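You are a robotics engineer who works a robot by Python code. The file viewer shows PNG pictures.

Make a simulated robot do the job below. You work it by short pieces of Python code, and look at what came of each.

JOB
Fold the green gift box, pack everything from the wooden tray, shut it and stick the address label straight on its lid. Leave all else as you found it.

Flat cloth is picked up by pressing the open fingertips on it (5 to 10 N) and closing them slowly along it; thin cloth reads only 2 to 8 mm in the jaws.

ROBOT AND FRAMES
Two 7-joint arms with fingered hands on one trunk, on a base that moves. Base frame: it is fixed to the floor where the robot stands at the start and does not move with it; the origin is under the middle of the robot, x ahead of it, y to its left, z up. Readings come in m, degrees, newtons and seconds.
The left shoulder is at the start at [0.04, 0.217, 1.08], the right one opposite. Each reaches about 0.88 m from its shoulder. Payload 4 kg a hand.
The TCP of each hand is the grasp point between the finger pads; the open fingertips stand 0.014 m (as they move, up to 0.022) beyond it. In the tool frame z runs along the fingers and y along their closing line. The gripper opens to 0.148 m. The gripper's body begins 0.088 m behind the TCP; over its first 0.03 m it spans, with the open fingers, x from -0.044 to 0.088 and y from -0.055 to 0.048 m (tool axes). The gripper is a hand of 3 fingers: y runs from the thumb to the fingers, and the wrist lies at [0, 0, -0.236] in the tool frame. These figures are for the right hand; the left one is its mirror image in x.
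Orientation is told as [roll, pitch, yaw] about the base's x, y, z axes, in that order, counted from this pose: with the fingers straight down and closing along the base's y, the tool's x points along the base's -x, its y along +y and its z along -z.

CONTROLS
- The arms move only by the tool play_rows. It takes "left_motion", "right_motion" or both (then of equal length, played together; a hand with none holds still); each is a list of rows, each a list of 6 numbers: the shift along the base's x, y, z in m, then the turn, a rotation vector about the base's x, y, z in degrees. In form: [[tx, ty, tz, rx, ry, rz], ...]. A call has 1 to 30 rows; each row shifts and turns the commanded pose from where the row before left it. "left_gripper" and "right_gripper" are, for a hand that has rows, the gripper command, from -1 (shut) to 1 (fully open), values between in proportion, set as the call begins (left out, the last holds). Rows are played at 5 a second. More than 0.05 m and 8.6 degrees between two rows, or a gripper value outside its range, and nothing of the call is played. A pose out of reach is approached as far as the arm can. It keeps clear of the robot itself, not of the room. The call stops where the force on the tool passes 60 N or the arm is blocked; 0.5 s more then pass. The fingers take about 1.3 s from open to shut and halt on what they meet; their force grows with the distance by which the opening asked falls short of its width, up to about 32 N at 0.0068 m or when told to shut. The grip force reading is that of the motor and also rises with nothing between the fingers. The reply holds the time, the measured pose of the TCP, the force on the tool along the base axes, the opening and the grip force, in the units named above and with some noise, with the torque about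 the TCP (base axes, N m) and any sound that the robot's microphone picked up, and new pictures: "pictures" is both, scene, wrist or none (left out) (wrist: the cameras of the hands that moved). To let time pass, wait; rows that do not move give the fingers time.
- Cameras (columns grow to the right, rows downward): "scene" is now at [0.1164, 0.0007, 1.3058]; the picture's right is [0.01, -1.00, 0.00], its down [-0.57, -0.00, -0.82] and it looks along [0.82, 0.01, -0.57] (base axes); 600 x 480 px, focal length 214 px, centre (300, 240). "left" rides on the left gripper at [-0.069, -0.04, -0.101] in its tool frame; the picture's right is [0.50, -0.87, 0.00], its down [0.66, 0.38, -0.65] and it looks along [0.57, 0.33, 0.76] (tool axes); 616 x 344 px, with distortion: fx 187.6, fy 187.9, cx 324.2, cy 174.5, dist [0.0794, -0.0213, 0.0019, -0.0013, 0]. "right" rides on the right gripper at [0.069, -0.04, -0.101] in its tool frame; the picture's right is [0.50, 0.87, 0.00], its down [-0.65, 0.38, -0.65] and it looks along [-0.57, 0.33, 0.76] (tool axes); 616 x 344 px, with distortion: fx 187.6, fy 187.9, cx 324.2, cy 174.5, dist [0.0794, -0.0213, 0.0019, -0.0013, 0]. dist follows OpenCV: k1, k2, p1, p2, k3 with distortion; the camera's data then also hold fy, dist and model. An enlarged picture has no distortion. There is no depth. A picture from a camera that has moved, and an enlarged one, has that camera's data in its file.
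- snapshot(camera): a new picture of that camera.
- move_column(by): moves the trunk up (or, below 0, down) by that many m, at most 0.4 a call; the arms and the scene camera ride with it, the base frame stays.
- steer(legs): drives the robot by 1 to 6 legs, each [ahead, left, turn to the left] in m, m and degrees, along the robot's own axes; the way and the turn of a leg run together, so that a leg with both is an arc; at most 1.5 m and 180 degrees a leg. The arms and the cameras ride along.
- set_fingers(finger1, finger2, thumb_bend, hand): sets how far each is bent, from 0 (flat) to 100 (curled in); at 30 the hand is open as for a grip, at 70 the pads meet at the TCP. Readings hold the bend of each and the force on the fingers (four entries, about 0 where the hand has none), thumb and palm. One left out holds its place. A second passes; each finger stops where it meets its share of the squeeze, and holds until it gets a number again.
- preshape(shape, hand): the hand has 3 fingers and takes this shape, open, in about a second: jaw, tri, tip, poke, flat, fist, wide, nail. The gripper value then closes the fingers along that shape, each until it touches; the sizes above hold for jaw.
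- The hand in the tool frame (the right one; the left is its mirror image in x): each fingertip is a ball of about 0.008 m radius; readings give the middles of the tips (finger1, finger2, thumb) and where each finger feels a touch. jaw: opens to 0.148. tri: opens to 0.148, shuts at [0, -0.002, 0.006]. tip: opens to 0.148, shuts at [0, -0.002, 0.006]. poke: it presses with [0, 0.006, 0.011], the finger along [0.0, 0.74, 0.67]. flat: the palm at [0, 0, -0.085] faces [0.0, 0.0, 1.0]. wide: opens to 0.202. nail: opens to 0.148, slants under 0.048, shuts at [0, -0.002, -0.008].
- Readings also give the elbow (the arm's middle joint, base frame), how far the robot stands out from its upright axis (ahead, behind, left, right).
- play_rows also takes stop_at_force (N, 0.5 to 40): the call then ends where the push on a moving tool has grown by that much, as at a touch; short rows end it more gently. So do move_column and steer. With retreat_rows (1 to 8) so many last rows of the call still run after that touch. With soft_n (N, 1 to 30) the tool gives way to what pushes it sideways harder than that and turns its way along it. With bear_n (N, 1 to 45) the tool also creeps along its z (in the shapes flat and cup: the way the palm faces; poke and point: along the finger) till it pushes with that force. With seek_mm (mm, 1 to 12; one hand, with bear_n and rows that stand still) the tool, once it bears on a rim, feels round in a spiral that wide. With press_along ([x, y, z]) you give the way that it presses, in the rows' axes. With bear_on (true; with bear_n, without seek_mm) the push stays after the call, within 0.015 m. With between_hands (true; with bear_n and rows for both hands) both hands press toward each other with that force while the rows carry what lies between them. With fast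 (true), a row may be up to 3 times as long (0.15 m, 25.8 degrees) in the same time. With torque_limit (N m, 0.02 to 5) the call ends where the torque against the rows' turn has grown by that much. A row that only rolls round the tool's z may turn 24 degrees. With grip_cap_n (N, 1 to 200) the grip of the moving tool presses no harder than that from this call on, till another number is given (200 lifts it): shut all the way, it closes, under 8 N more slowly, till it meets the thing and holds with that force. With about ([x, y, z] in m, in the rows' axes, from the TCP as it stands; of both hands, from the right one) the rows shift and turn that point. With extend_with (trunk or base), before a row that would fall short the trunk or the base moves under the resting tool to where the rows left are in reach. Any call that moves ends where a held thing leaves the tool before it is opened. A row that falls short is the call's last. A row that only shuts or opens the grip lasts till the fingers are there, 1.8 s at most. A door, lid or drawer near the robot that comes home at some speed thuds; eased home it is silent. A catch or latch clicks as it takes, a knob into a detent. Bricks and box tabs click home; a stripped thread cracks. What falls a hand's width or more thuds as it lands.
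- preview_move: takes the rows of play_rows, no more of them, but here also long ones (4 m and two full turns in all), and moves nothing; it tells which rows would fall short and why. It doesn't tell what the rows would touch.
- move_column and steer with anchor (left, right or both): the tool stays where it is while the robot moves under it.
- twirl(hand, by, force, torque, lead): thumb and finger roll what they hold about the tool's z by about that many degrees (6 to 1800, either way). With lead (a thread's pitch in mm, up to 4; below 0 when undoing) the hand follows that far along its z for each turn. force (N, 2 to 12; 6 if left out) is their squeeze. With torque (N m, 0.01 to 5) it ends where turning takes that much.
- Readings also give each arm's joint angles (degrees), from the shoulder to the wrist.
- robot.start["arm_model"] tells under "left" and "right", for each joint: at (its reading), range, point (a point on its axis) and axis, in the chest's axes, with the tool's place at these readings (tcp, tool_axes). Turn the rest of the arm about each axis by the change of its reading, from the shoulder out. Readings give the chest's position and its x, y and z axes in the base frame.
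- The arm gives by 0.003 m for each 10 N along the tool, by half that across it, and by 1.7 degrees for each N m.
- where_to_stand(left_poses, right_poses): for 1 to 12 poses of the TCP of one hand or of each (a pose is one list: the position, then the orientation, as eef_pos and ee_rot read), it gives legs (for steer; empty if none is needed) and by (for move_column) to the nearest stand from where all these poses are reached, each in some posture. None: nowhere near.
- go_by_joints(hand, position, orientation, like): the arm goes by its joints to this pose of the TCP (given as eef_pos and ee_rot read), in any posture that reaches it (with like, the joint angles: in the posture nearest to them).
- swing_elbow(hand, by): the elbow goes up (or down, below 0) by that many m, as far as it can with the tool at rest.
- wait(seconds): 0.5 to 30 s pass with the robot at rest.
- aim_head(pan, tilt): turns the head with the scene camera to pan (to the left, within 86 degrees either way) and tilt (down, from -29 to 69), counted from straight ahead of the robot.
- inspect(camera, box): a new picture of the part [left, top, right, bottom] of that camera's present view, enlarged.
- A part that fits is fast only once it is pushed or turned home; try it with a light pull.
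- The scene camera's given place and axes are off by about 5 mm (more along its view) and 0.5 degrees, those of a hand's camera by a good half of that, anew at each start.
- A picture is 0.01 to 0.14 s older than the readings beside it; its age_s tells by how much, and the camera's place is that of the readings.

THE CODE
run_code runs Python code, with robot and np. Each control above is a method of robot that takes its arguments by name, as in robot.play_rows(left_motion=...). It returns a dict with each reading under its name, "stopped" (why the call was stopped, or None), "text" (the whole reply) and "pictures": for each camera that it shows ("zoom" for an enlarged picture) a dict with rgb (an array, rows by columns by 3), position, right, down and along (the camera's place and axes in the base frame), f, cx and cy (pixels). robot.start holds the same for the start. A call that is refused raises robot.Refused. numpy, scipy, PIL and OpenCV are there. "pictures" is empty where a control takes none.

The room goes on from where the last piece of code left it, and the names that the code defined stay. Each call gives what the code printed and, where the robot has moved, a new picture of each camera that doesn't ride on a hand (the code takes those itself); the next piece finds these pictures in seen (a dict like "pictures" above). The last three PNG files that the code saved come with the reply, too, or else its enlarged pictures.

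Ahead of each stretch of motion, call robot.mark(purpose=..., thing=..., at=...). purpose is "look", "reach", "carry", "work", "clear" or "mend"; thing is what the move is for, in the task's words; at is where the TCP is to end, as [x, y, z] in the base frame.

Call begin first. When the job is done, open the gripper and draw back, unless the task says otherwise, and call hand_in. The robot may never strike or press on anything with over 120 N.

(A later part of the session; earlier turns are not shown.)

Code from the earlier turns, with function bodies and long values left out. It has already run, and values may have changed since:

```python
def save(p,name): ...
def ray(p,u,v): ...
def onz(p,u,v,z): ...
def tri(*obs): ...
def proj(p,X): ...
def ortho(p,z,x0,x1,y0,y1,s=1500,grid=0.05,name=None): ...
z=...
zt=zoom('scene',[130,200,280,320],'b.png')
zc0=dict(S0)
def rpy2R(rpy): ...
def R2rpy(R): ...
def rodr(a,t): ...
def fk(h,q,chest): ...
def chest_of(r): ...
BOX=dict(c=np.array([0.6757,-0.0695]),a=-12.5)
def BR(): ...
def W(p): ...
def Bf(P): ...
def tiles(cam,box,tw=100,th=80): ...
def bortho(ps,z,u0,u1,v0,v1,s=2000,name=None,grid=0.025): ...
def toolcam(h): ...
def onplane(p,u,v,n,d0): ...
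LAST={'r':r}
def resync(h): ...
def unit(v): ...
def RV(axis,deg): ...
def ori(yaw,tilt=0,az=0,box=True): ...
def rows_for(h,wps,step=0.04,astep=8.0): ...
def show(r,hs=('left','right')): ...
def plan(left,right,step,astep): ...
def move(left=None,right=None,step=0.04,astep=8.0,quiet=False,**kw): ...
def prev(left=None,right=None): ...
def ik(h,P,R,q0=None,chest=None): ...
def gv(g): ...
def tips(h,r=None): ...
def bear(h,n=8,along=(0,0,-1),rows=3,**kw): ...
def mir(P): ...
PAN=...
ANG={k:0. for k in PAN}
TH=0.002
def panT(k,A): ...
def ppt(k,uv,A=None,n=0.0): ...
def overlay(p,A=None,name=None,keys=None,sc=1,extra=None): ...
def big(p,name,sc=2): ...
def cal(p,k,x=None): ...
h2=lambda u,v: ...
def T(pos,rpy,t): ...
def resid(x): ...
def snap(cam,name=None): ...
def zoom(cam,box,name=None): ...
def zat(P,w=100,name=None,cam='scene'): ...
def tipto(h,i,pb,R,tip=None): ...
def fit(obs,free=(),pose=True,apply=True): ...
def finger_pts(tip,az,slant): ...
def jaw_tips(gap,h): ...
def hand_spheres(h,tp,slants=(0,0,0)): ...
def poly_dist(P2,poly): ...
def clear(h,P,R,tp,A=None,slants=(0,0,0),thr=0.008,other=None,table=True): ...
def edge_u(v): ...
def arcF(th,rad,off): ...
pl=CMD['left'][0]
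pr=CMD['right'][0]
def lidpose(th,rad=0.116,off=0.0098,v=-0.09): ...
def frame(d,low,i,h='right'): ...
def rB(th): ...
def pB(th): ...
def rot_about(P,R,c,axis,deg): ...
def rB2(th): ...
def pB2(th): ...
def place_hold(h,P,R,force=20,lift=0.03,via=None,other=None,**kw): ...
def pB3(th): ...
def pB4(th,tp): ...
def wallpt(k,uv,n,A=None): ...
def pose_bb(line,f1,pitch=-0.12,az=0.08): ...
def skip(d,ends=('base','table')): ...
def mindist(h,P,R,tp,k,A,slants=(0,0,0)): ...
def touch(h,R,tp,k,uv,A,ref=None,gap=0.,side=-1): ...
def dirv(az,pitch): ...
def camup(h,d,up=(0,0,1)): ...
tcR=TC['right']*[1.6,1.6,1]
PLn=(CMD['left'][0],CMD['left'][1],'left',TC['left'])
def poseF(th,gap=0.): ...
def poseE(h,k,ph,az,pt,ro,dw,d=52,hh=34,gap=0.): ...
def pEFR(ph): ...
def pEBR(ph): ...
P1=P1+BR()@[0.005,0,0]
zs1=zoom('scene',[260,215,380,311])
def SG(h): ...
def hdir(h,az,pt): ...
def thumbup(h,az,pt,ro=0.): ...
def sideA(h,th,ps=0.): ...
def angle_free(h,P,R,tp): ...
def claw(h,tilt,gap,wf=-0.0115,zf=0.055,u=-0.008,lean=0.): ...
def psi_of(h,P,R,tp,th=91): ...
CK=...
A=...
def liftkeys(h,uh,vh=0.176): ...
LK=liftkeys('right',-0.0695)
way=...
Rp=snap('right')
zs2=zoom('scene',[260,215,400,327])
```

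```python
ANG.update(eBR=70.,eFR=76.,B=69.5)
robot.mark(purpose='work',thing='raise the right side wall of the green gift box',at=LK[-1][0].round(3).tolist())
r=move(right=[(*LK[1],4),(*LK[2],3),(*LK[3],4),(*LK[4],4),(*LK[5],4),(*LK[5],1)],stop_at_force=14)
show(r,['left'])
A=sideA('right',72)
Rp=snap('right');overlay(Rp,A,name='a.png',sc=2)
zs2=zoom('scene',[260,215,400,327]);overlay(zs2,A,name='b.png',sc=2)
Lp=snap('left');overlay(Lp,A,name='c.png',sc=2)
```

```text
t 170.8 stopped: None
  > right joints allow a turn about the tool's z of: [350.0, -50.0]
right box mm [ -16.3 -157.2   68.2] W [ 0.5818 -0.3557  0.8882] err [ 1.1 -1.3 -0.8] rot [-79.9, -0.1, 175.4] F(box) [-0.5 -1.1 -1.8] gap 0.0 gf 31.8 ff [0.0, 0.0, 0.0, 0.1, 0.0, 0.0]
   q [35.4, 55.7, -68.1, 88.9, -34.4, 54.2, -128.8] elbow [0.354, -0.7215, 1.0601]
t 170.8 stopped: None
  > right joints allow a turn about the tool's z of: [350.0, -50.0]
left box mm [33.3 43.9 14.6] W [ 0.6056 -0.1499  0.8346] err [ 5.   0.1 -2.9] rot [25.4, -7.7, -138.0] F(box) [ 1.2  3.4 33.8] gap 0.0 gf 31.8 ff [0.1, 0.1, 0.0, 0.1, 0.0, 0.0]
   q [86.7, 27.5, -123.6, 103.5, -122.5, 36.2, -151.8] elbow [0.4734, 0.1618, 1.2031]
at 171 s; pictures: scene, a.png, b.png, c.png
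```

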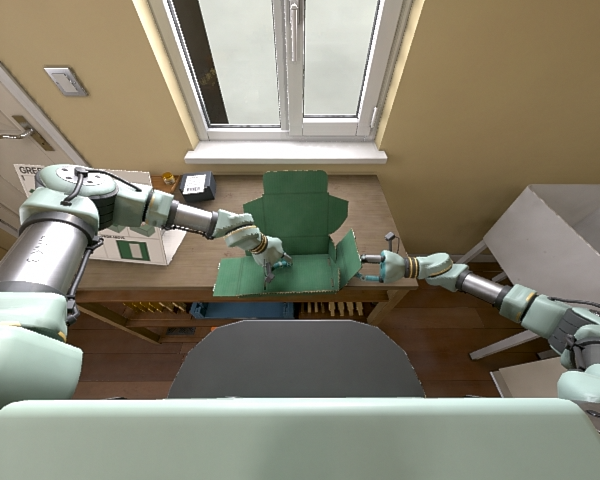

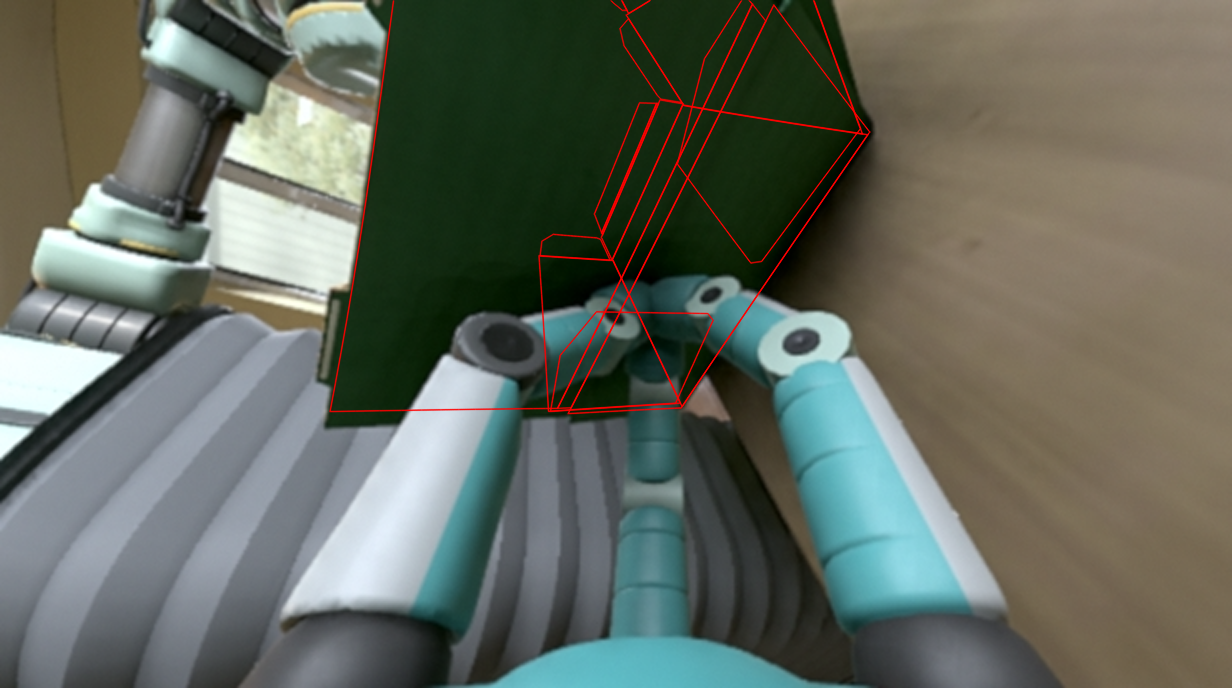

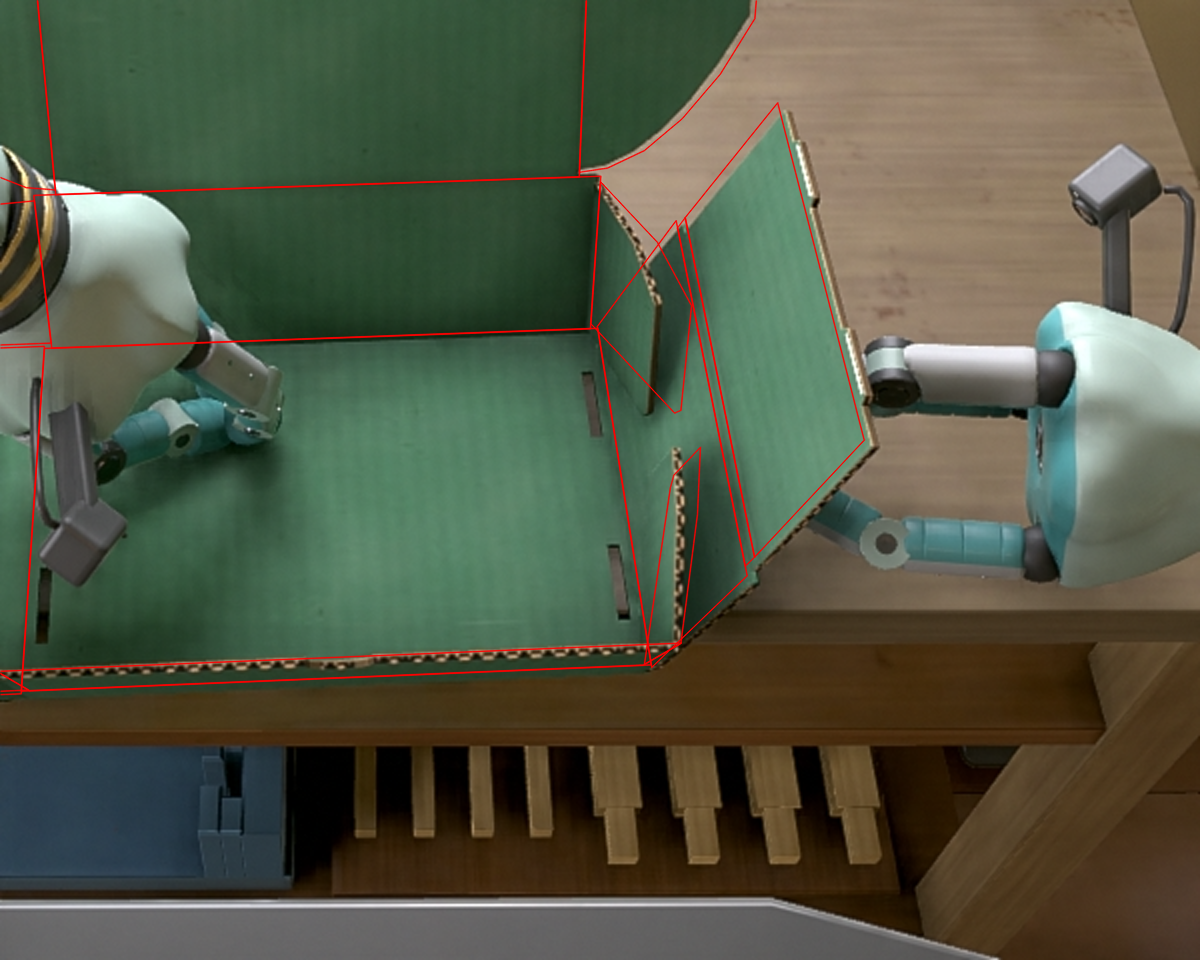

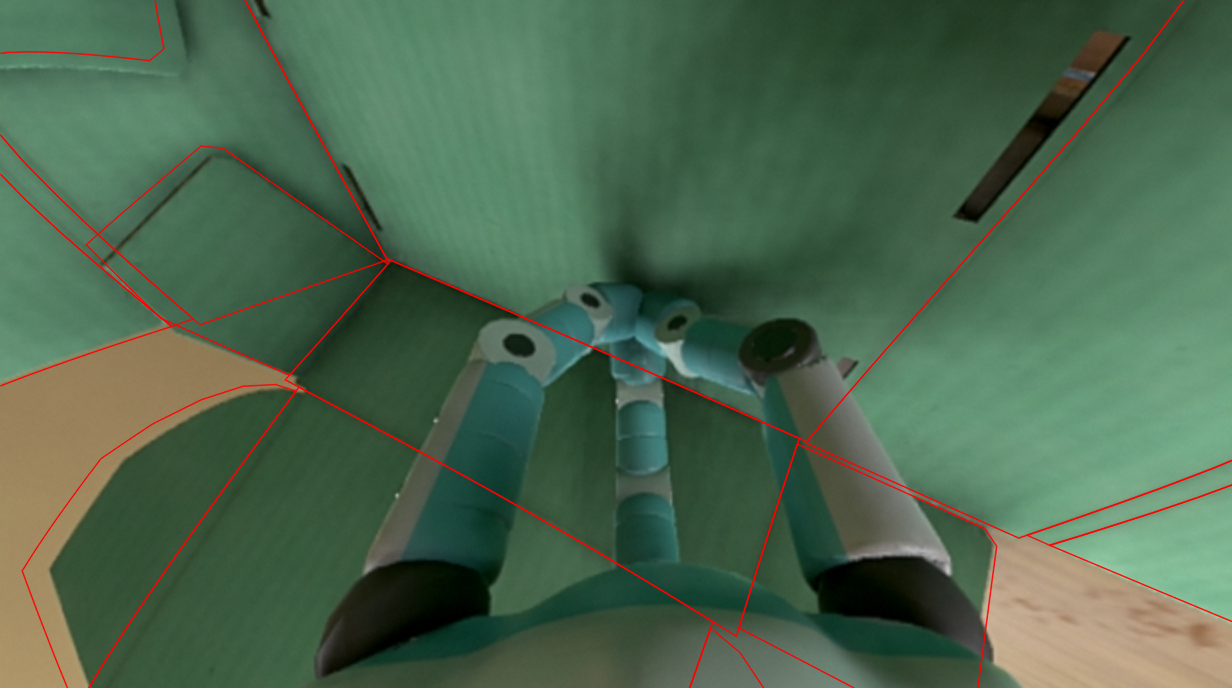

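```python
def cl(h,*a,**k): return claw(h,*a,**k)[:2]
robot.mark(purpose='work',thing='roll the right side wall of the green gift box over the ears',at=cl('right',0,0.02,zf=0.032,lean=9)[0].round(3).tolist())
r=move(right=[(*cl('right',80,0.086,zf=0.054),7)],right_gripper=gv(0.086))
zs1=zoom('scene',[260,205,400,317]);overlay(zs1,sideA('right',90,13),name='a.png',sc=2)
r=move(right=[(*cl('right',t,g,zf=z,lean=l),4) for t,g,z,l in CK[1:4]]+[(*cl('right',35,0.086,zf=0.054,lean=6),1)])
show(r,['left'])
A=sideA('right',92,80)
zs2=zoom('scene',[260,205,400,317]);overlay(zs2,A,name='b.png',sc=2)
Lp=snap('left');big(Lp,'c.png')
```

```text
t 172.7 stopped: None
  > right joints allow a turn about the tool's z of: [340.0, -50.0]
right box mm [  -6.3 -127.1   80.9] W [ 0.5879 -0.3245  0.9009] err [ 1.8 -0.4  0.7] rot [-80.3, 0.1, -172.9] F(box) [ 0.9 -0.5  1.1] gap 0.0864 gf 0.0 ff [0.0, 0.0, 0.1, 0.1, 1.2, 0.0]
   q [44.4, 48.9, -73.0, 80.6, -43.2, 68.6, -129.3] elbow [0.3986, -0.6849, 1.0594]
t 176.1 stopped: None
  > right joints allow a turn about the tool's z of: [230.0, -120.0]
right box mm [  -9.  -108.    75.8] W [ 0.5828 -0.3059  0.8958] err [ 1.1 -0.3  2.4] rot [-35.5, 6.0, -173.1] F(box) [ 0.9 -1.8  3.9] gap 0.0848 gf 0.0 ff [0.0, 0.0, 0.0, 0.0, 4.2, 0.0]
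   q [83.2, 48.4, -109.9, 111.7, -97.7, 41.0, -49.0] elbow [0.47, -0.6798, 1.1941]
t 176.1 stopped: None
  > right joints allow a turn about the tool's z of: [230.0, -120.0]
left box mm [33.3 43.9 14.6] W [ 0.6056 -0.1499  0.8346] err [ 5.   0.1 -2.9] rot [25.4, -7.7, -138.0] F(box) [-0.3  2.9 33. ] gap 0.0 gf 31.8 ff [0.0, 0.0, 0.0, 0.1, 0.0, 0.0]
   q [87.2, 27.7, -123.6, 104.0, -122.4, 36.5, -151.7] elbow [0.4724, 0.1563, 1.2043]
at 176 s; pictures: scene, a.png, b.png, c.png
```

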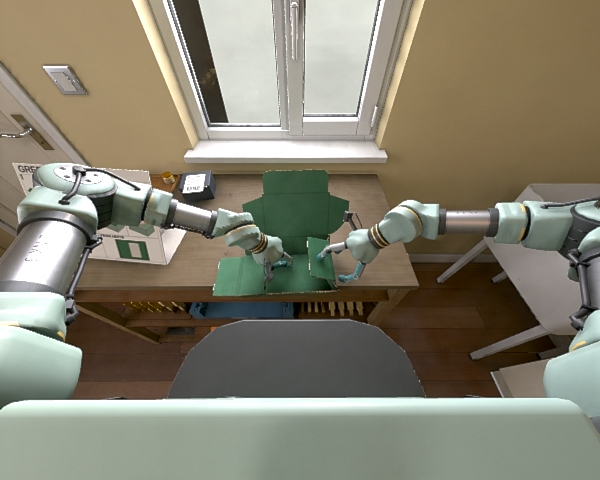

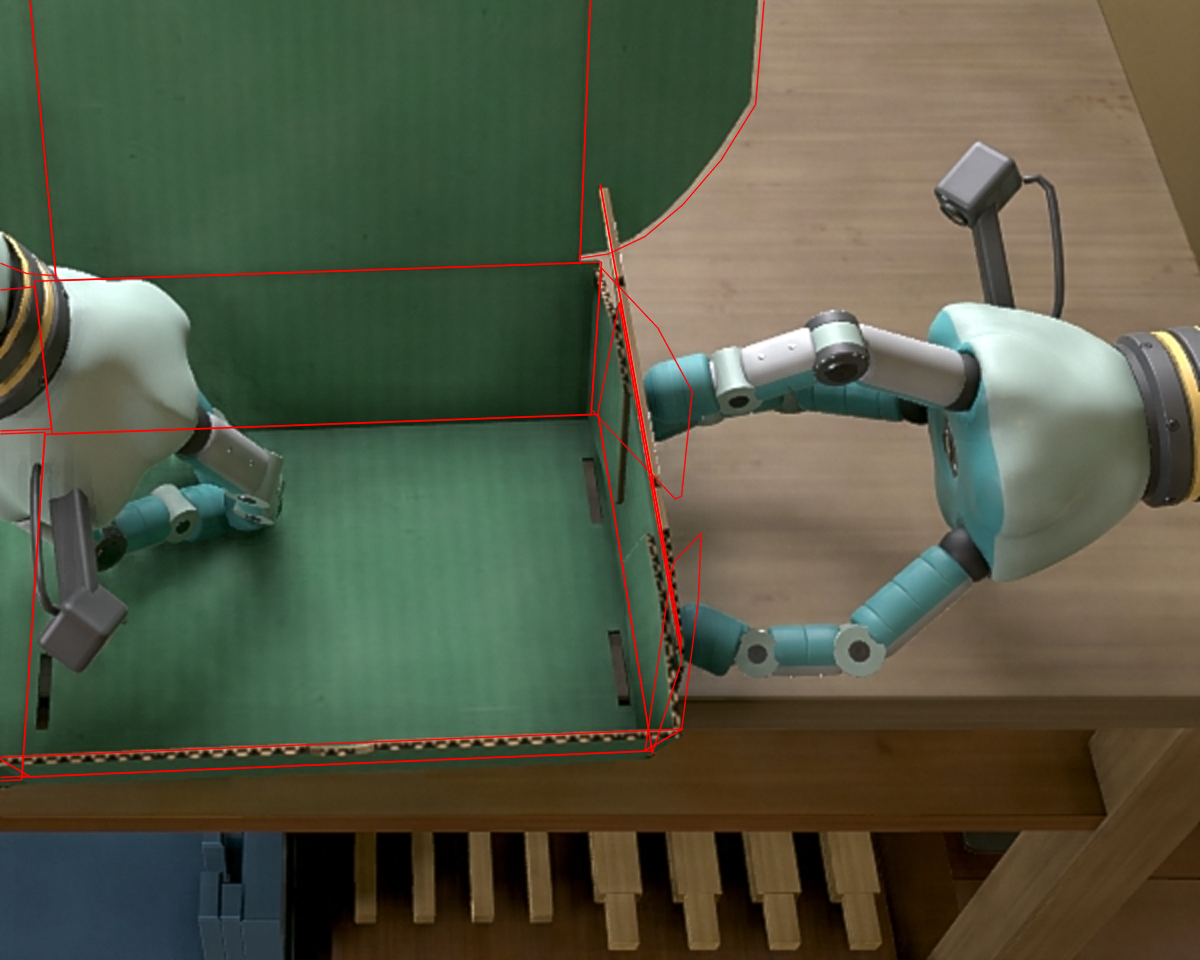

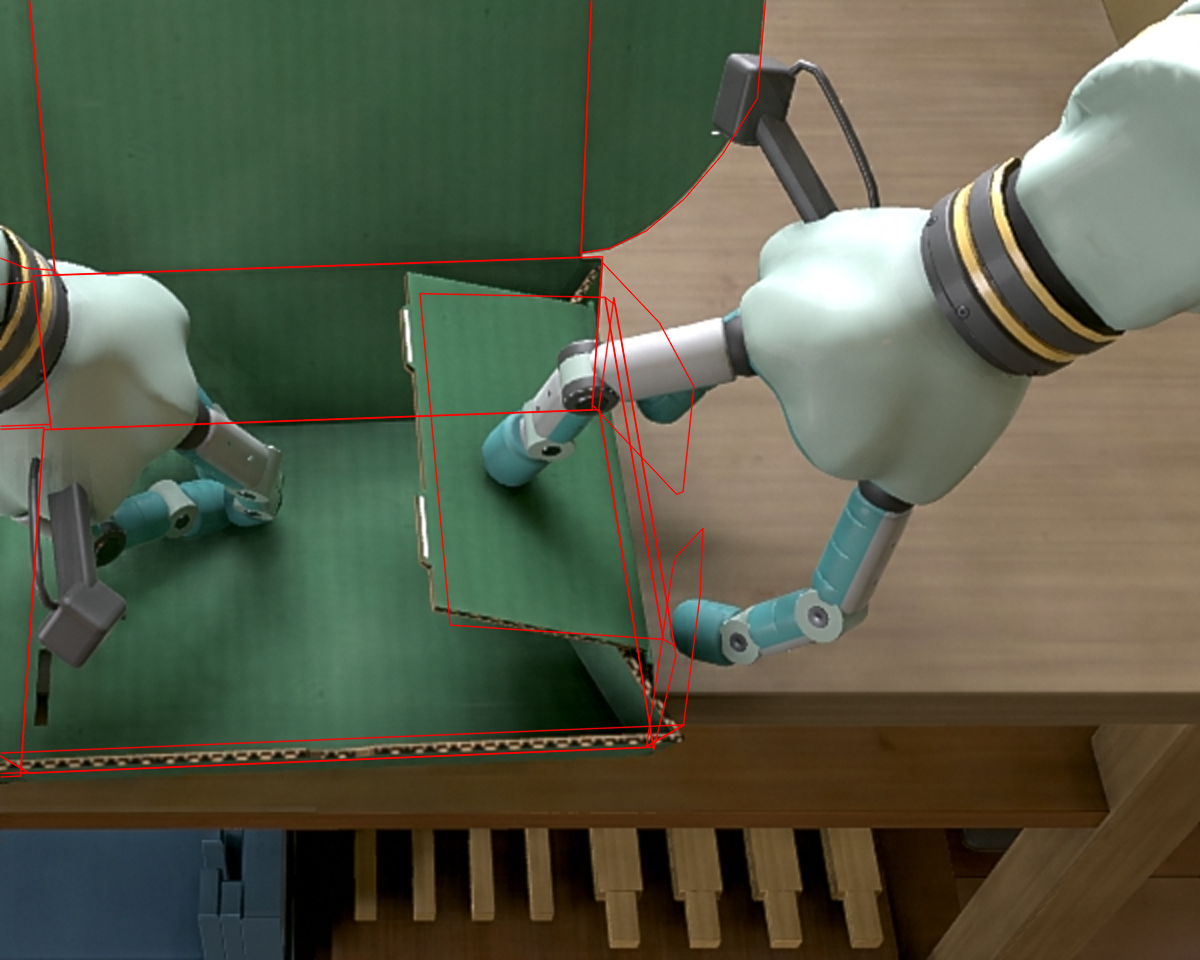

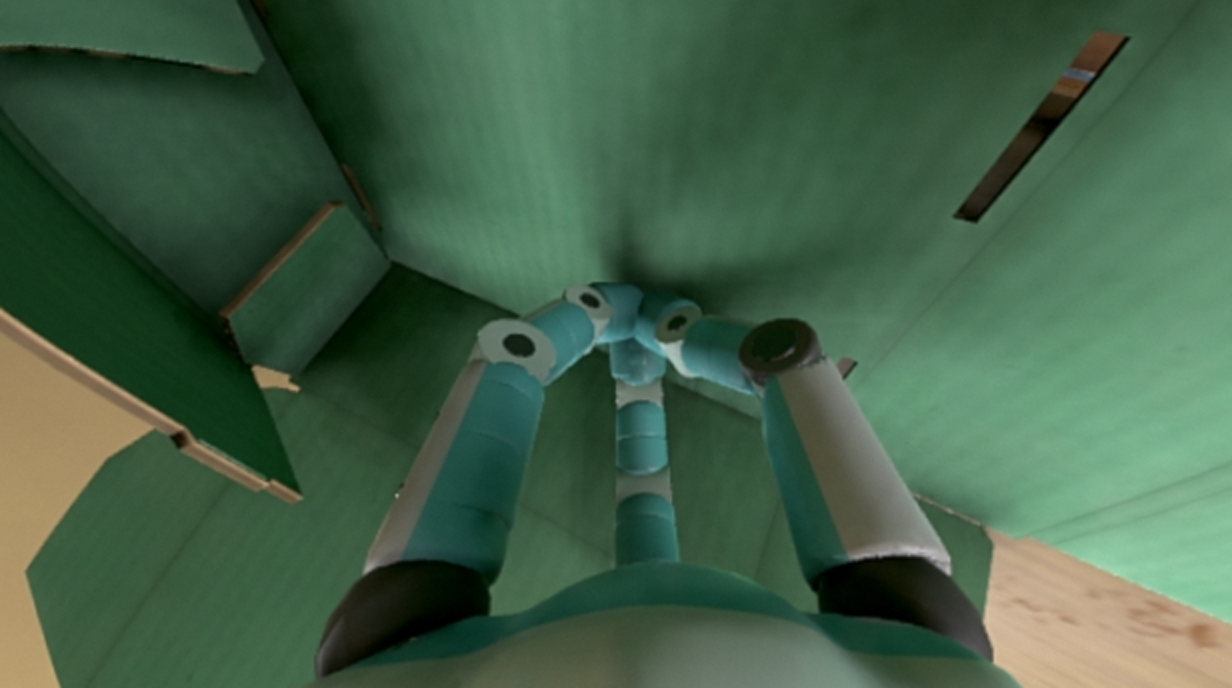

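```python
r=move(right=[(*cl('right',20,0.086,zf=0.054,lean=8),4)],stop_at_force=14)
r=move(right=[(*cl('right',10,0.075,zf=0.052,lean=9),4),(*cl('right',10,0.075,zf=0.052,lean=9),1)],right_gripper=gv(0.075),stop_at_force=14)
print(Bf(tips('right'))*1000)
A=sideA('right',92,119)
zs2=zoom('scene',[260,205,400,317]);overlay(zs2,A,name='b.png',sc=2)
Lp=snap('left');big(Lp,'c.png')
Rp=snap('right');overlay(Rp,A,name='a.png',sc=2)
```

```text
t 177.6 stopped: stopped in row 4 (right hand): the force on the tool changed by as much as was asked; the commanded pose now lies on the row's line, as far along as the tool got
  > right joints allow a turn about the tool's z of: [260.0, -160.0]
  > stopped in row 4 (right hand): the force on the tool changed by as much as was asked; the commanded pose now lies on the row's line, as far along as the tool got
right box mm [  -7.7 -107.    77.1] W [ 0.584  -0.3048  0.8971] err [0. 0. 0.] rot [-26.9, 7.8, -173.0] F(box) [-1.2 -2.4  2.7] gap 0.0872 gf 0.0 ff [0.0, 0.0, 0.0, 0.1, 4.7, 0.0]
   q [88.5, 44.2, -114.2, 115.4, -112.4, 46.4, -33.6] elbow [0.4891, -0.6571, 1.2182]
t 178.8 stopped: stopped in row 4 (right hand): the force on the tool changed by as much as was asked; the commanded pose now lies on the row's line, as far along as the tool got
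  > right joints allow a turn about the tool's z of: [250.0, -160.0]
  > stopped in row 4 (right hand): the force on the tool changed by as much as was asked; the commanded pose now lies on the row's line, as far along as the tool got
right box mm [  -7.3 -103.7   82.8] W [ 0.584  -0.3015  0.9028] err [0. 0. 0.] rot [-23.5, 8.7, -173.1] F(box) [-0.   0.5  9.6] gap 0.0481 gf 22.8 ff [0.1, 1.6, 0.0, 0.1, 9.1, 0.1]
   q [90.2, 42.2, -114.6, 116.9, -117.2, 50.5, -28.9] elbow [0.4958, -0.6471, 1.2268]
[[   1.9035 -110.7289   85.3562]
 [ -17.0082 -112.0089   80.6362]
 [  -7.7915  -78.7632   91.8101]]
at 181 s; pictures: scene, b.png, c.png, a.png
```

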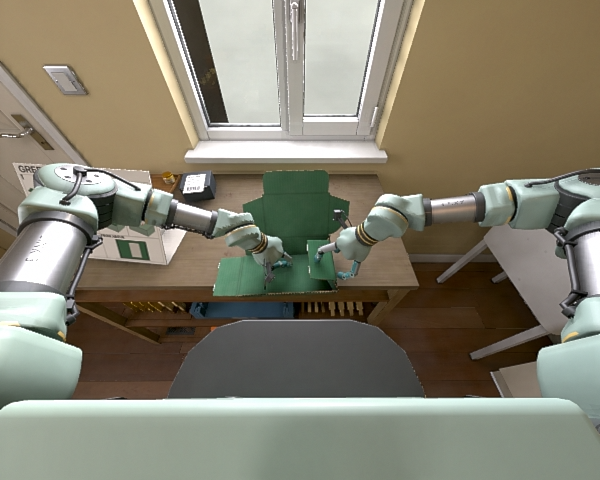

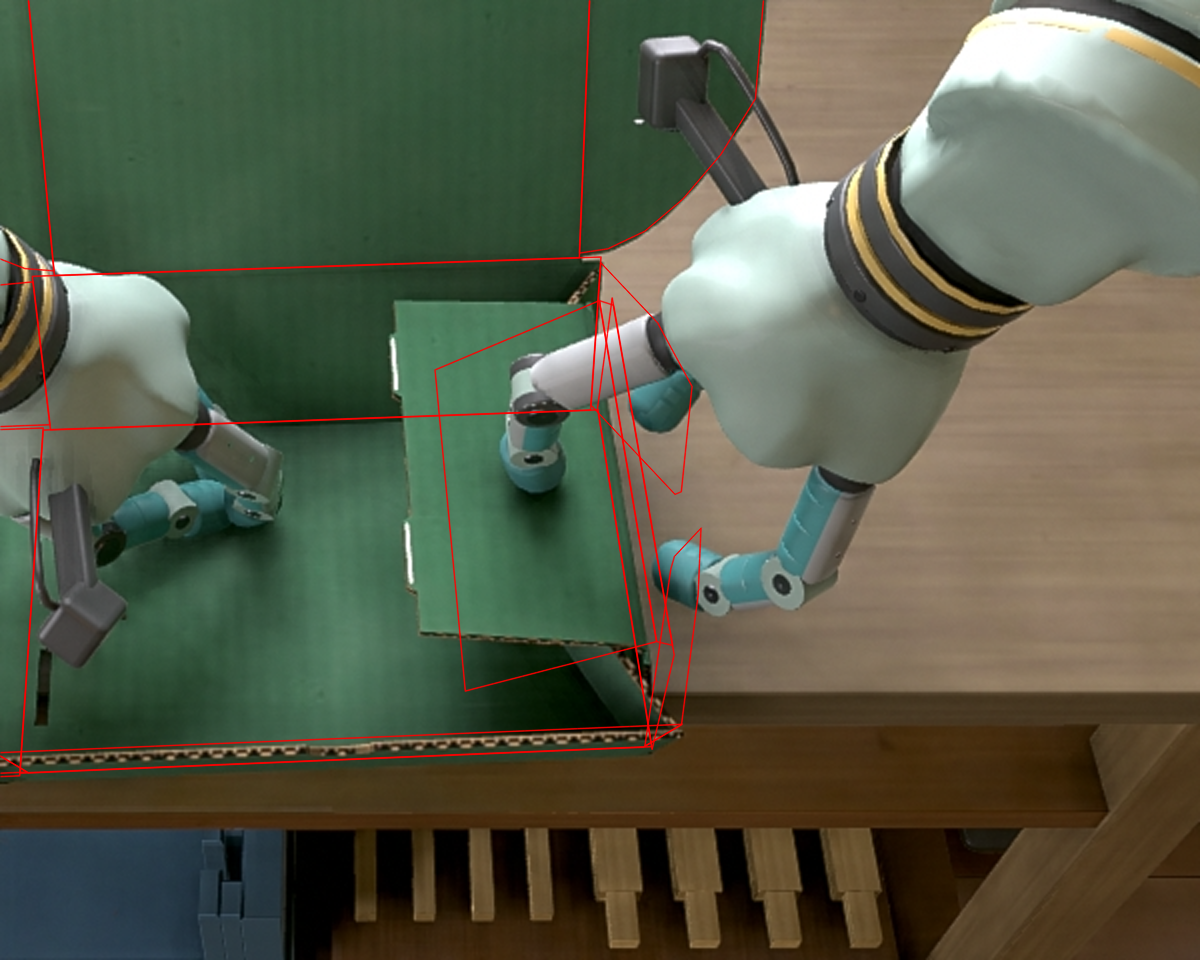

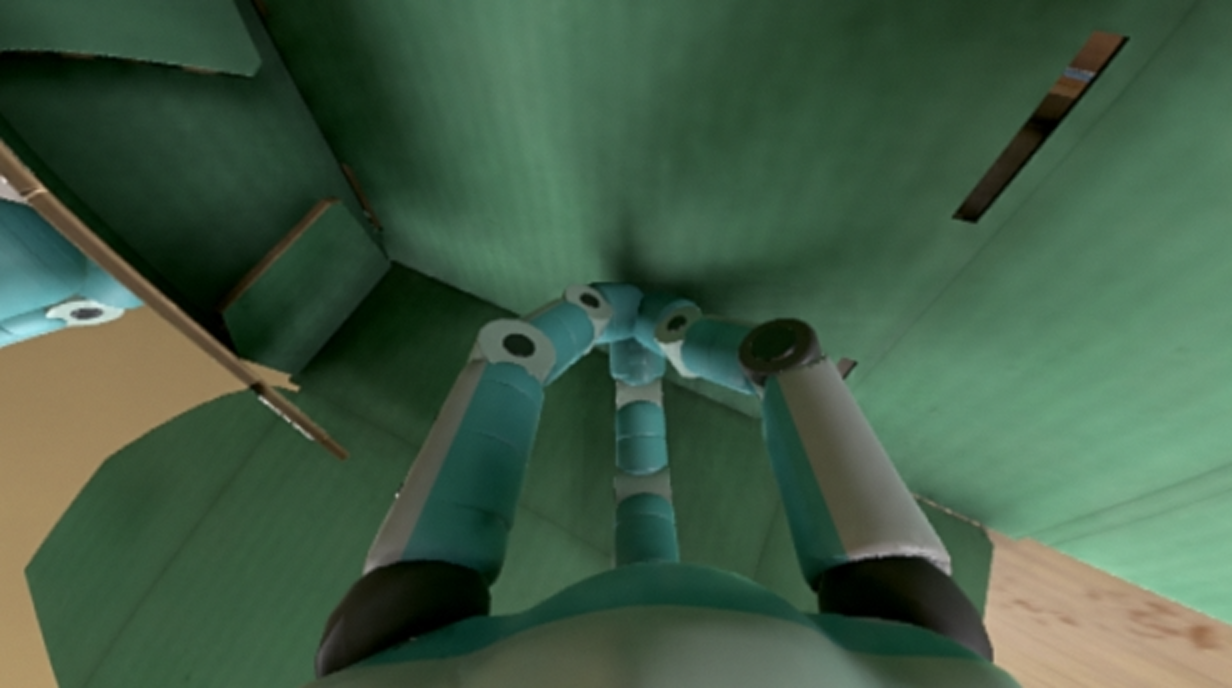

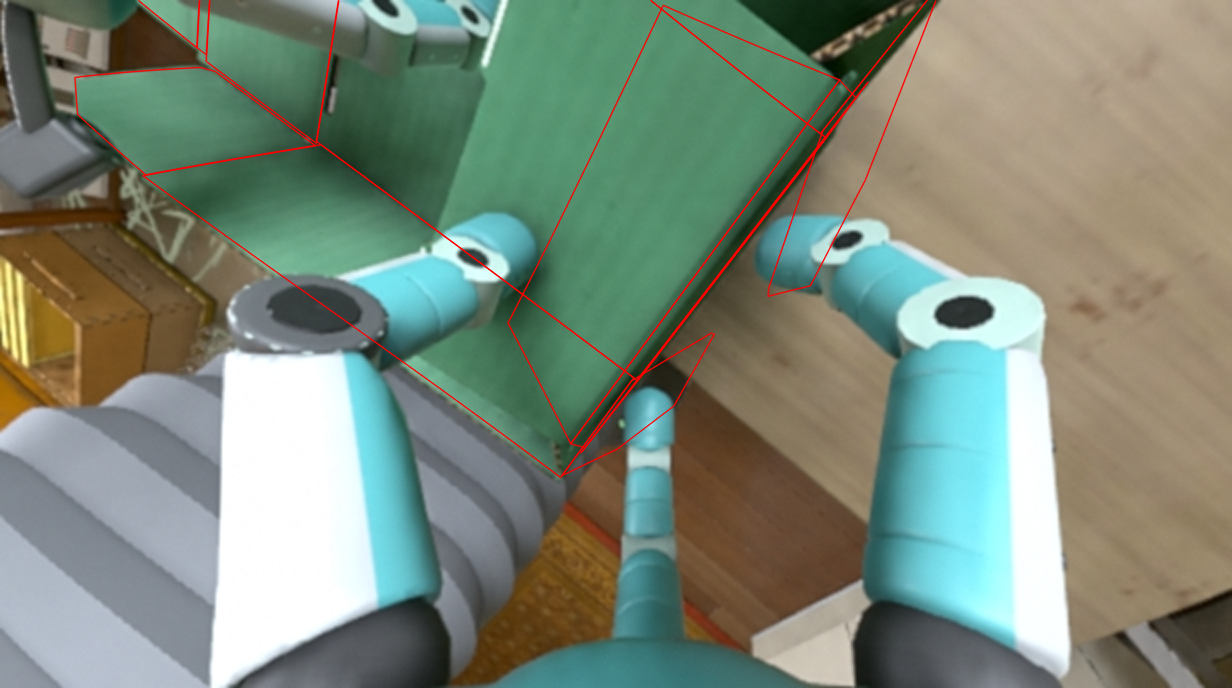

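```python
r=robot.wait(seconds=1);LAST['r']=r;resync('right');show(r);print(Bf(tips('right'))*1000)
ANG.update(R=99.,Rs=40.,Ri=40.,eFR=115.,eBR=115.)
fit([(zs2,'Ri',(68.5,-264),(394,301),2),(zs2,'Ri',(-68.5,-264),(419,633),2),(zs2,'R',(-75,-186.5),(648,650),2),(zs2,'F',(-147,-110.5),(680,733),2),(zs2,'lid',(146.5,-102),(580,256),2),(zs2,'eFR',(-81,-180),(567,650),2),
 (Lp,'Ri',(68.5,-264),(343,457),2),(Lp,'eBR',(80.5,-180),(328,202),2),(Lp,'eBR',(128.5,-180),(222,315),2),(Lp,'eFR',(-81,-180),(252,74),2),(Lp,'base',(74,-110.5),(391,262),2),(Lp,'base',(-23.7,104.5),(954,216),2),(Lp,'base',(-54.2,109),(1130,37),2),(Lp,'flR',(210,-166),(26,573),2),(Lp,'eBL',(80.5,180),(994,543),2)],free=('R','Rs','Ri','F','B','lid','eFR','eBR'))
overlay(zs2,name='a.png',sc=2)
zc2=zoom('scene',[90,160,220,280],'b.png')
print(tri((cal(zc0,'scene'),551,53),(cal(zt,'scene'),379,119)),tri((cal(zc0,'scene'),557,432),(cal(zt,'scene'),396,469)))
```

```text
t 181.6 stopped: None
left box mm [33.2 44.  14.5] W [ 0.6055 -0.1498  0.8345] err [ 4.9  0.2 -3. ] rot [25.6, -7.8, -137.8] F(box) [ 2.5  1.5 33.2] gap 0.0 gf 31.9 ff [0.0, 0.1, 0.1, 0.0, 0.0, 0.0]
   q [87.0, 27.6, -123.6, 103.8, -122.4, 36.3, -151.8] elbow [0.4715, 0.1587, 1.2042]
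right box mm [  -6.8 -103.    80.8] W [ 0.5844 -0.3007  0.9008] err [0. 0. 0.] rot [-23.2, 8.4, -172.9] F(box) [0.  1.6 6.9] gap 0.0744 gf 0.1 ff [0.1, 0.1, 0.0, 0.0, 6.8, 0.0]
   q [90.2, 41.9, -114.6, 116.6, -116.9, 50.9, -29.4] elbow [0.4966, -0.6468, 1.2254]
[[  33.9608 -122.2807   72.2486]
 [ -43.8957 -121.0002   60.7779]
 [  -8.0526  -58.9603   92.966 ]]
pose [ 0.5781 -0.1971] 8.77 {'R': 99.4, 'Rs': 6.1, 'Ri': 69.7, 'F': 65.0, 'B': 71.0, 'lid': 0.8, 'eFR': 126.7, 'eBR': 118.1} res mm [ 1.2  3.7  0.3  3.4  3.7 27.2  3.6  1.1  1.4  4.4  3.   3.7  4.5 42.1
  6. ]
(array([0.7329, 0.251 , 1.0786]), [0.0038, 0.0038]) (array([0.5697, 0.245 , 0.8221]), [0.0011, 0.0011])
at 182 s; pictures: scene, a.png, b.png
```

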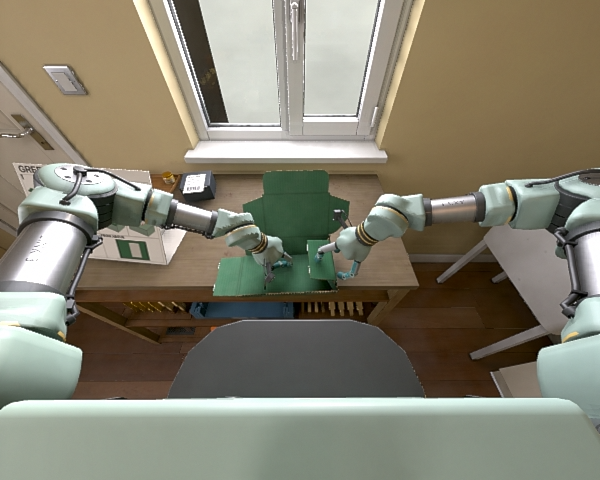

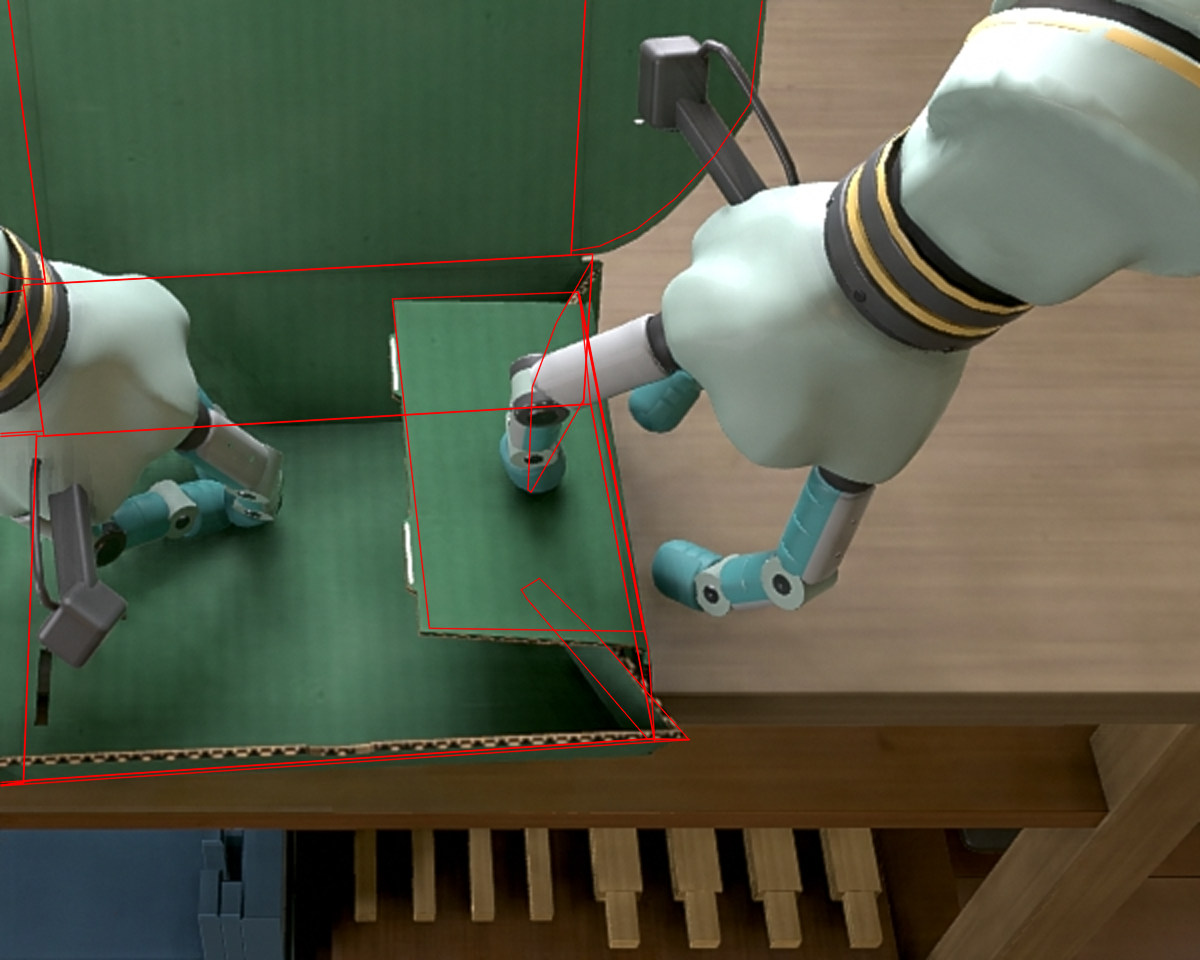

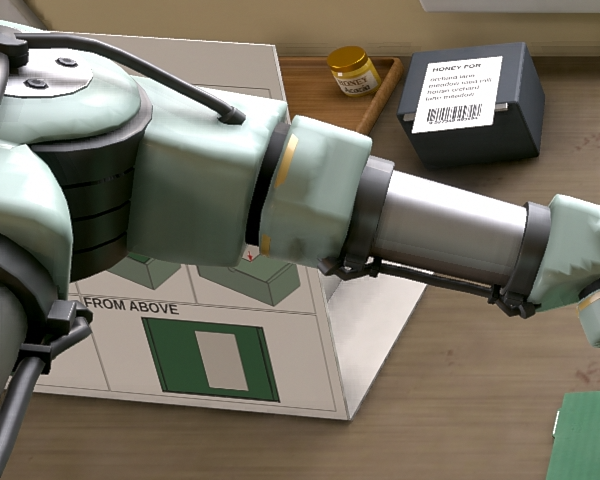

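```python
BOX.update(c=np.array([0.5781,-0.1977]),a=7.25)
print(BOX); print(ANG)
import inspect as _ins
```

```text
{'c': array([ 0.5781, -0.1977]), 'a': 7.25}
{'base': 0.0, 'F': np.float64(64.9973787073722), 'B': np.float64(70.9852886426685), 'lid': np.float64(0.7942334098221641), 'tuck': np.float64(3.608367520306095), 'eFL': 0.0, 'eBL': 0.0, 'flL': np.float64(1.572037119660626), 'L': 0.0, 'Ls': 0.0, 'Li': 0.0, 'eFR': np.float64(126.68110043394846), 'eBR': np.float64(118.06867522252556), 'flR': 1.0, 'R': np.float64(99.4249550047069), 'Rs': np.float64(6.111521571615716), 'Ri': np.float64(69.67352183831626)}
at 182 s; pictures: none, as the robot has not moved
```

```python
ANG.update(F=69.5,B=69,lid=-7,R=99,Rs=10,Ri=65,eFR=120,eBR=117,eFL=3,eBL=3,L=0,Ls=0,Li=0,flR=1,flL=1,tuck=3)
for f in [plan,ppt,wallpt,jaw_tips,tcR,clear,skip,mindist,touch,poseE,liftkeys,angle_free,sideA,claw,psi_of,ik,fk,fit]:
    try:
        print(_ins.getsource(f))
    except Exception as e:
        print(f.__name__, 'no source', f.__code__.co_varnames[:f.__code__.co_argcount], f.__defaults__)
print(PAN)
ps=snap('scene');pl=snap('left');pr=snap('right')
z=zat(W([0,0,0.04]),260)
overlay(z,ANG,'a.png',sc=1);big(pl,'b.png');big(pr,'c.png')
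```

```text
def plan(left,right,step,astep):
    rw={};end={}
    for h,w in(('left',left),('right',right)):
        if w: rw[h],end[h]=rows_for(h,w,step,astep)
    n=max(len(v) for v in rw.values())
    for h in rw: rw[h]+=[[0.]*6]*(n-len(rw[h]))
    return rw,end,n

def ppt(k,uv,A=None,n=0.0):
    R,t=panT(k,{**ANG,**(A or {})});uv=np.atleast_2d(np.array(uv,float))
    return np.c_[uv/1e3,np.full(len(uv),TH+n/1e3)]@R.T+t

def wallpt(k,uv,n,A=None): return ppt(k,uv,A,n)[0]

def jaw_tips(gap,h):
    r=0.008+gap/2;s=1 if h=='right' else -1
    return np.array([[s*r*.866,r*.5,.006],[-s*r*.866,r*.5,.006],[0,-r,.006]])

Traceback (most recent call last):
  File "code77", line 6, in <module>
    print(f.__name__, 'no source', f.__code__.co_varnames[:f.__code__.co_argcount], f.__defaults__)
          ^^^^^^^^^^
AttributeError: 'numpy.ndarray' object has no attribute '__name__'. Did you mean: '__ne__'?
at 182 s; pictures: none, as the robot has not moved
```

```python
print(PAN); print(TH)
ps=snap('scene');pl=snap('left');pr=snap('right')
z=zat(W([0,0,0.04]),260)
overlay(z,ANG,'a.png',sc=1);big(pl,'b.png');big(pr,'c.png')
```

```text
{'base': (None, None, None, [(-74, -113.5), (74, -113.5), (74, 113.5), (-74, 113.5)]), 'F': ('base', (-74, 0), (0, 1, 0), [(-74, -110.5), (-147, -110.5), (-147, 110.5), (-74, 110.5)]), 'B': ('base', (74, 0), (0, -1, 0), [(74, -110.5), (146.5, -110.5), (146.5, 110.5), (74, 110.5)]), 'lid': ('B', (146.5, 0), (0, -1, 0), [(146.5, -102), (290, -102), (290, 102), (146.5, 102)]), 'tuck': ('lid', (290, 0), (0, -1, 0), [(290, -97.5), (336, -97.5), (350, -91), (356.5, -77), (356.5, 77), (350, 91), (336, 97.5), (290, 97.5)]), 'eFL': ('F', (0, 110.5), (1, 0, 0), [(-77, 110.5), (-77, 176), (-81, 180), (-130, 180), (-143, 154), (-146, 110.5)]), 'eBL': ('B',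 (0, 110.5), (1, 0, 0), [(76.5, 110.5), (76.5, 176), (80.5, 180), (128.5, 180), (141, 154), (144, 110.5)]), 'flL': ('lid', (0, 102), (1, 0, 0), [(148.5, 102), (150, 113), (157, 127), (170, 141), (188, 154.5), (210, 166), (261.5, 166), (283, 102)]), 'L': ('base', (0, 113.5), (1, 0, 0), [(-75, 113.5), (-75, 186.5), (75, 186.5), (75, 113.5)]), 'Ls': ('L', (0, 186.5), (1, 0, 0), [(-71.5, 186.5), (-71.5, 193), (71.5, 193), (71.5, 186.5)]), 'Li': ('Ls', (0, 193), (1, 0, 0), [(-71.5, 193), (-68.5, 264), (68.5, 264), (71.5, 193)]), 'eFR': ('F', (0, -110.5), (-1, 0, 0), [(-77, -110.5), (-77, -176), (-81, -180), (-130, -180), (-143, -154), (-146, -110.5)]), 'eBR': ('B', (0, -110.5), (-1, 0, 0), [(76.5, -110.5), (76.5, -176), (80.5, -180), (128.5, -180), (141, -154), (144, -110.5)]), 'flR': ('lid', (0, -102), (-1, 0, 0), [(148.5, -102), (150, -113), (157, -127), (170, -141), (188, -154.5), (210, -166), (261.5, -166), (283, -102)]), 'R': ('base', (0, -113.5), (-1, 0, 0), [(-75, -113.5), (-75, -186.5), (75, -186.5), (75, -113.5)]), 'Rs': ('R', (0, -186.5), (-1, 0, 0), [(-71.5, -186.5), (-71.5, -193), (71.5, -193), (71.5, -186.5)]), 'Ri': ('Rs', (0, -193), (-1, 0, 0), [(-71.5, -193), (-68.5, -264), (68.5, -264), (71.5, -193)])}
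0.002
at 182 s; pictures: a.png, b.png, c.png
```

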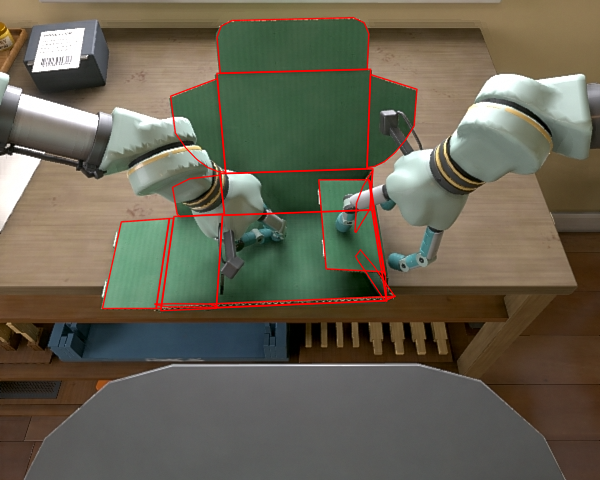

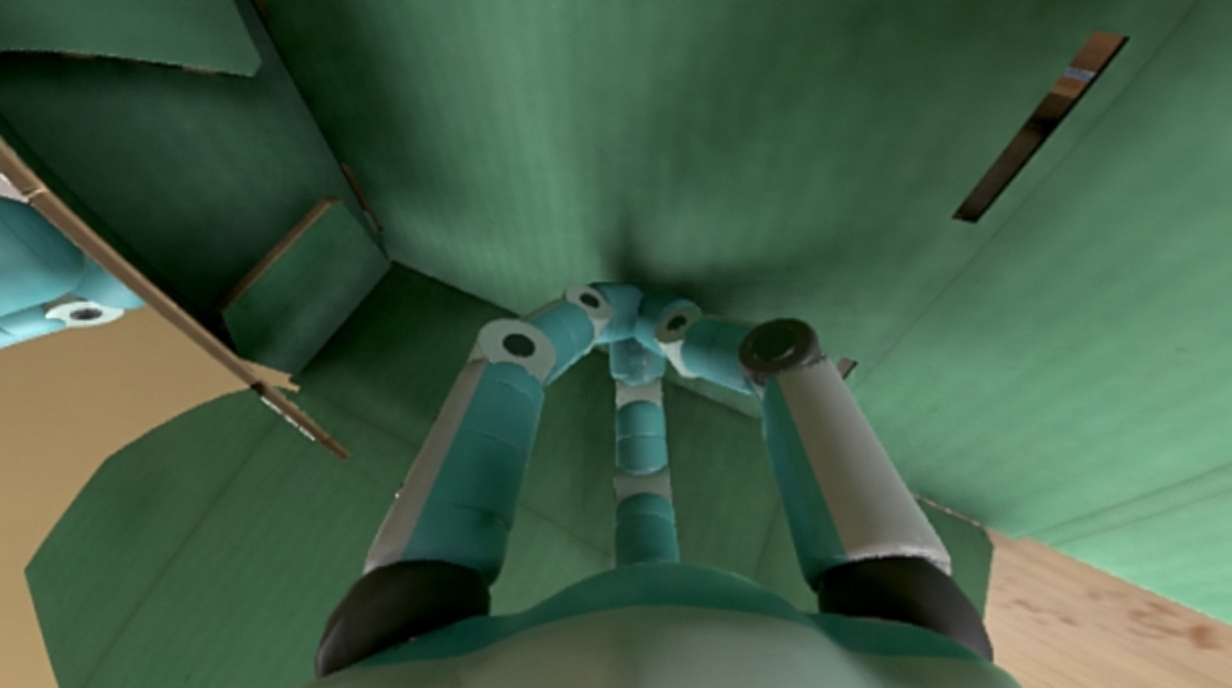

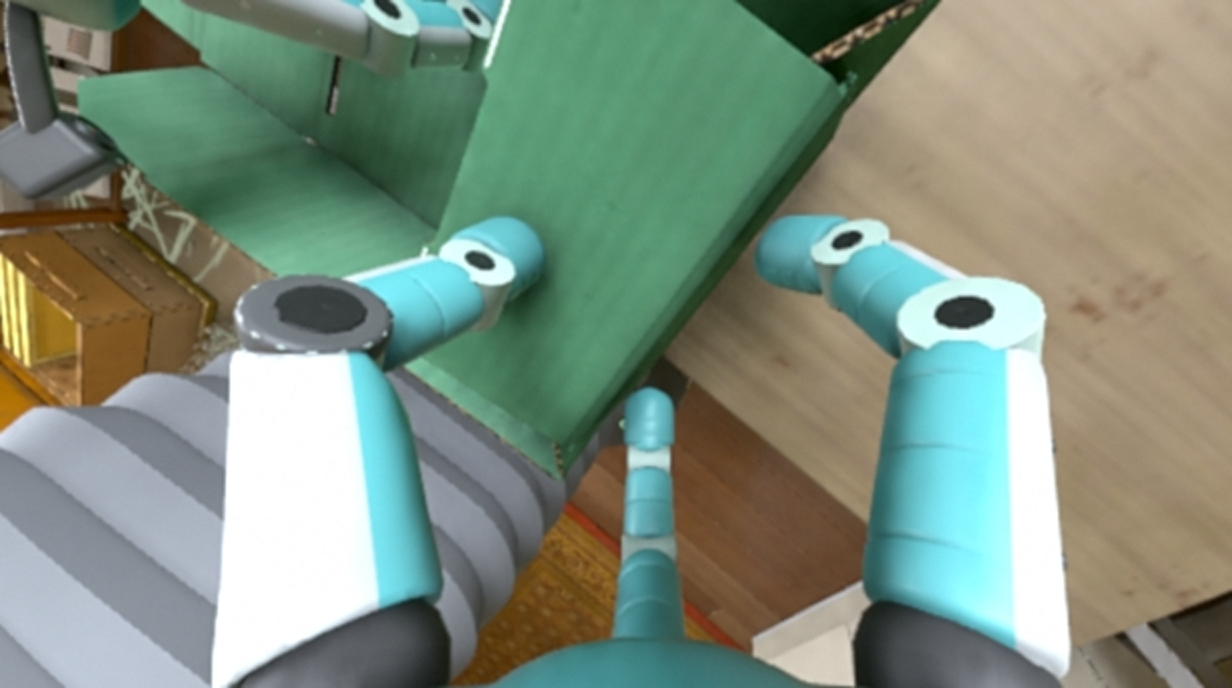

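```python
z=zat(W([0,-0.08,0.05]),110,'a.png')
zl=zoom('left',[0,0,260,260*344/616*1.0],'b.png')
zl=zoom('left',[0,80,300,80+300*344/616],'c.png')
print(LAST['r']['text'])
```

```text
time_s: 181.6
left_eef_pos: [0.6055, -0.1498, 0.8345]
left_ee_rot: [25.6, -7.8, -137.8]
left_wrist_force: [2.3, 1.8, 33.2]
left_mean force: [1.27, 1.77, 32.5]
left_still pressing with: 33
left_ft_torque: [-0.12, -0.26, 0.04]
left_finger_gap: 0.0
left_grasp_force: 31.9
left_shape: jaw
left_bend: [70.0, 71.0, 70.0]
left_finger forces: [0.0, 0.1, 0.1, 0.0, 0.0, 0.0]
left_fingertips: [[-0.0059, 0.0064, 0.0065], [0.0044, 0.0073, 0.0057], [0.0003, -0.0011, 0.0039]]
left_joint angles: [87.0, 27.6, -123.6, 103.8, -122.4, 36.3, -151.8]
left_elbow: [0.4715, 0.1587, 1.2042]
right_eef_pos: [0.5844, -0.3007, 0.9008]
right_ee_rot: [-23.2, 8.4, -172.9]
right_wrist_force: [-0.2, 1.6, 6.9]
right_mean force: [-0.51, 2.29, 7.05]
right_ft_torque: [0.32, 0.08, 0.0]
right_finger_gap: 0.0744
right_grasp_force: 0.1
right_shape: jaw
right_bend: [50.0, 50.0, 50.0]
right_finger forces: [0.1, 0.1, 0.0, 0.0, 6.8, 0.0]
right_fingertips: [[0.0391, 0.0233, 0.0057], [-0.0396, 0.0223, 0.0061], [0.0004, -0.0453, 0.0061]]
right_touch: [-, -, [-0.0051, -0.0486, 0.0138]]
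right_joint angles: [90.2, 41.9, -114.6, 116.6, -116.9, 50.9, -29.4]
right_elbow: [0.4966, -0.6468, 1.2254]
trunk travel left (down, up): [-0.408, 0.098]
robot x, y, heading: [0.1303, -0.2325, 4.9]
stands out: [0.524, 0.276, 0.439, 0.514]
chest position: [0.1314, -0.2348, 1.2368]
chest axes: [[0.9965, 0.0838, -0.001], [-0.0838, 0.9965, -0.0001], [0.001, 0.0002, 1.0]]
head pan, tilt: [0.1, 51.9]
at 182 s; pictures: a.png, b.png, c.png
```

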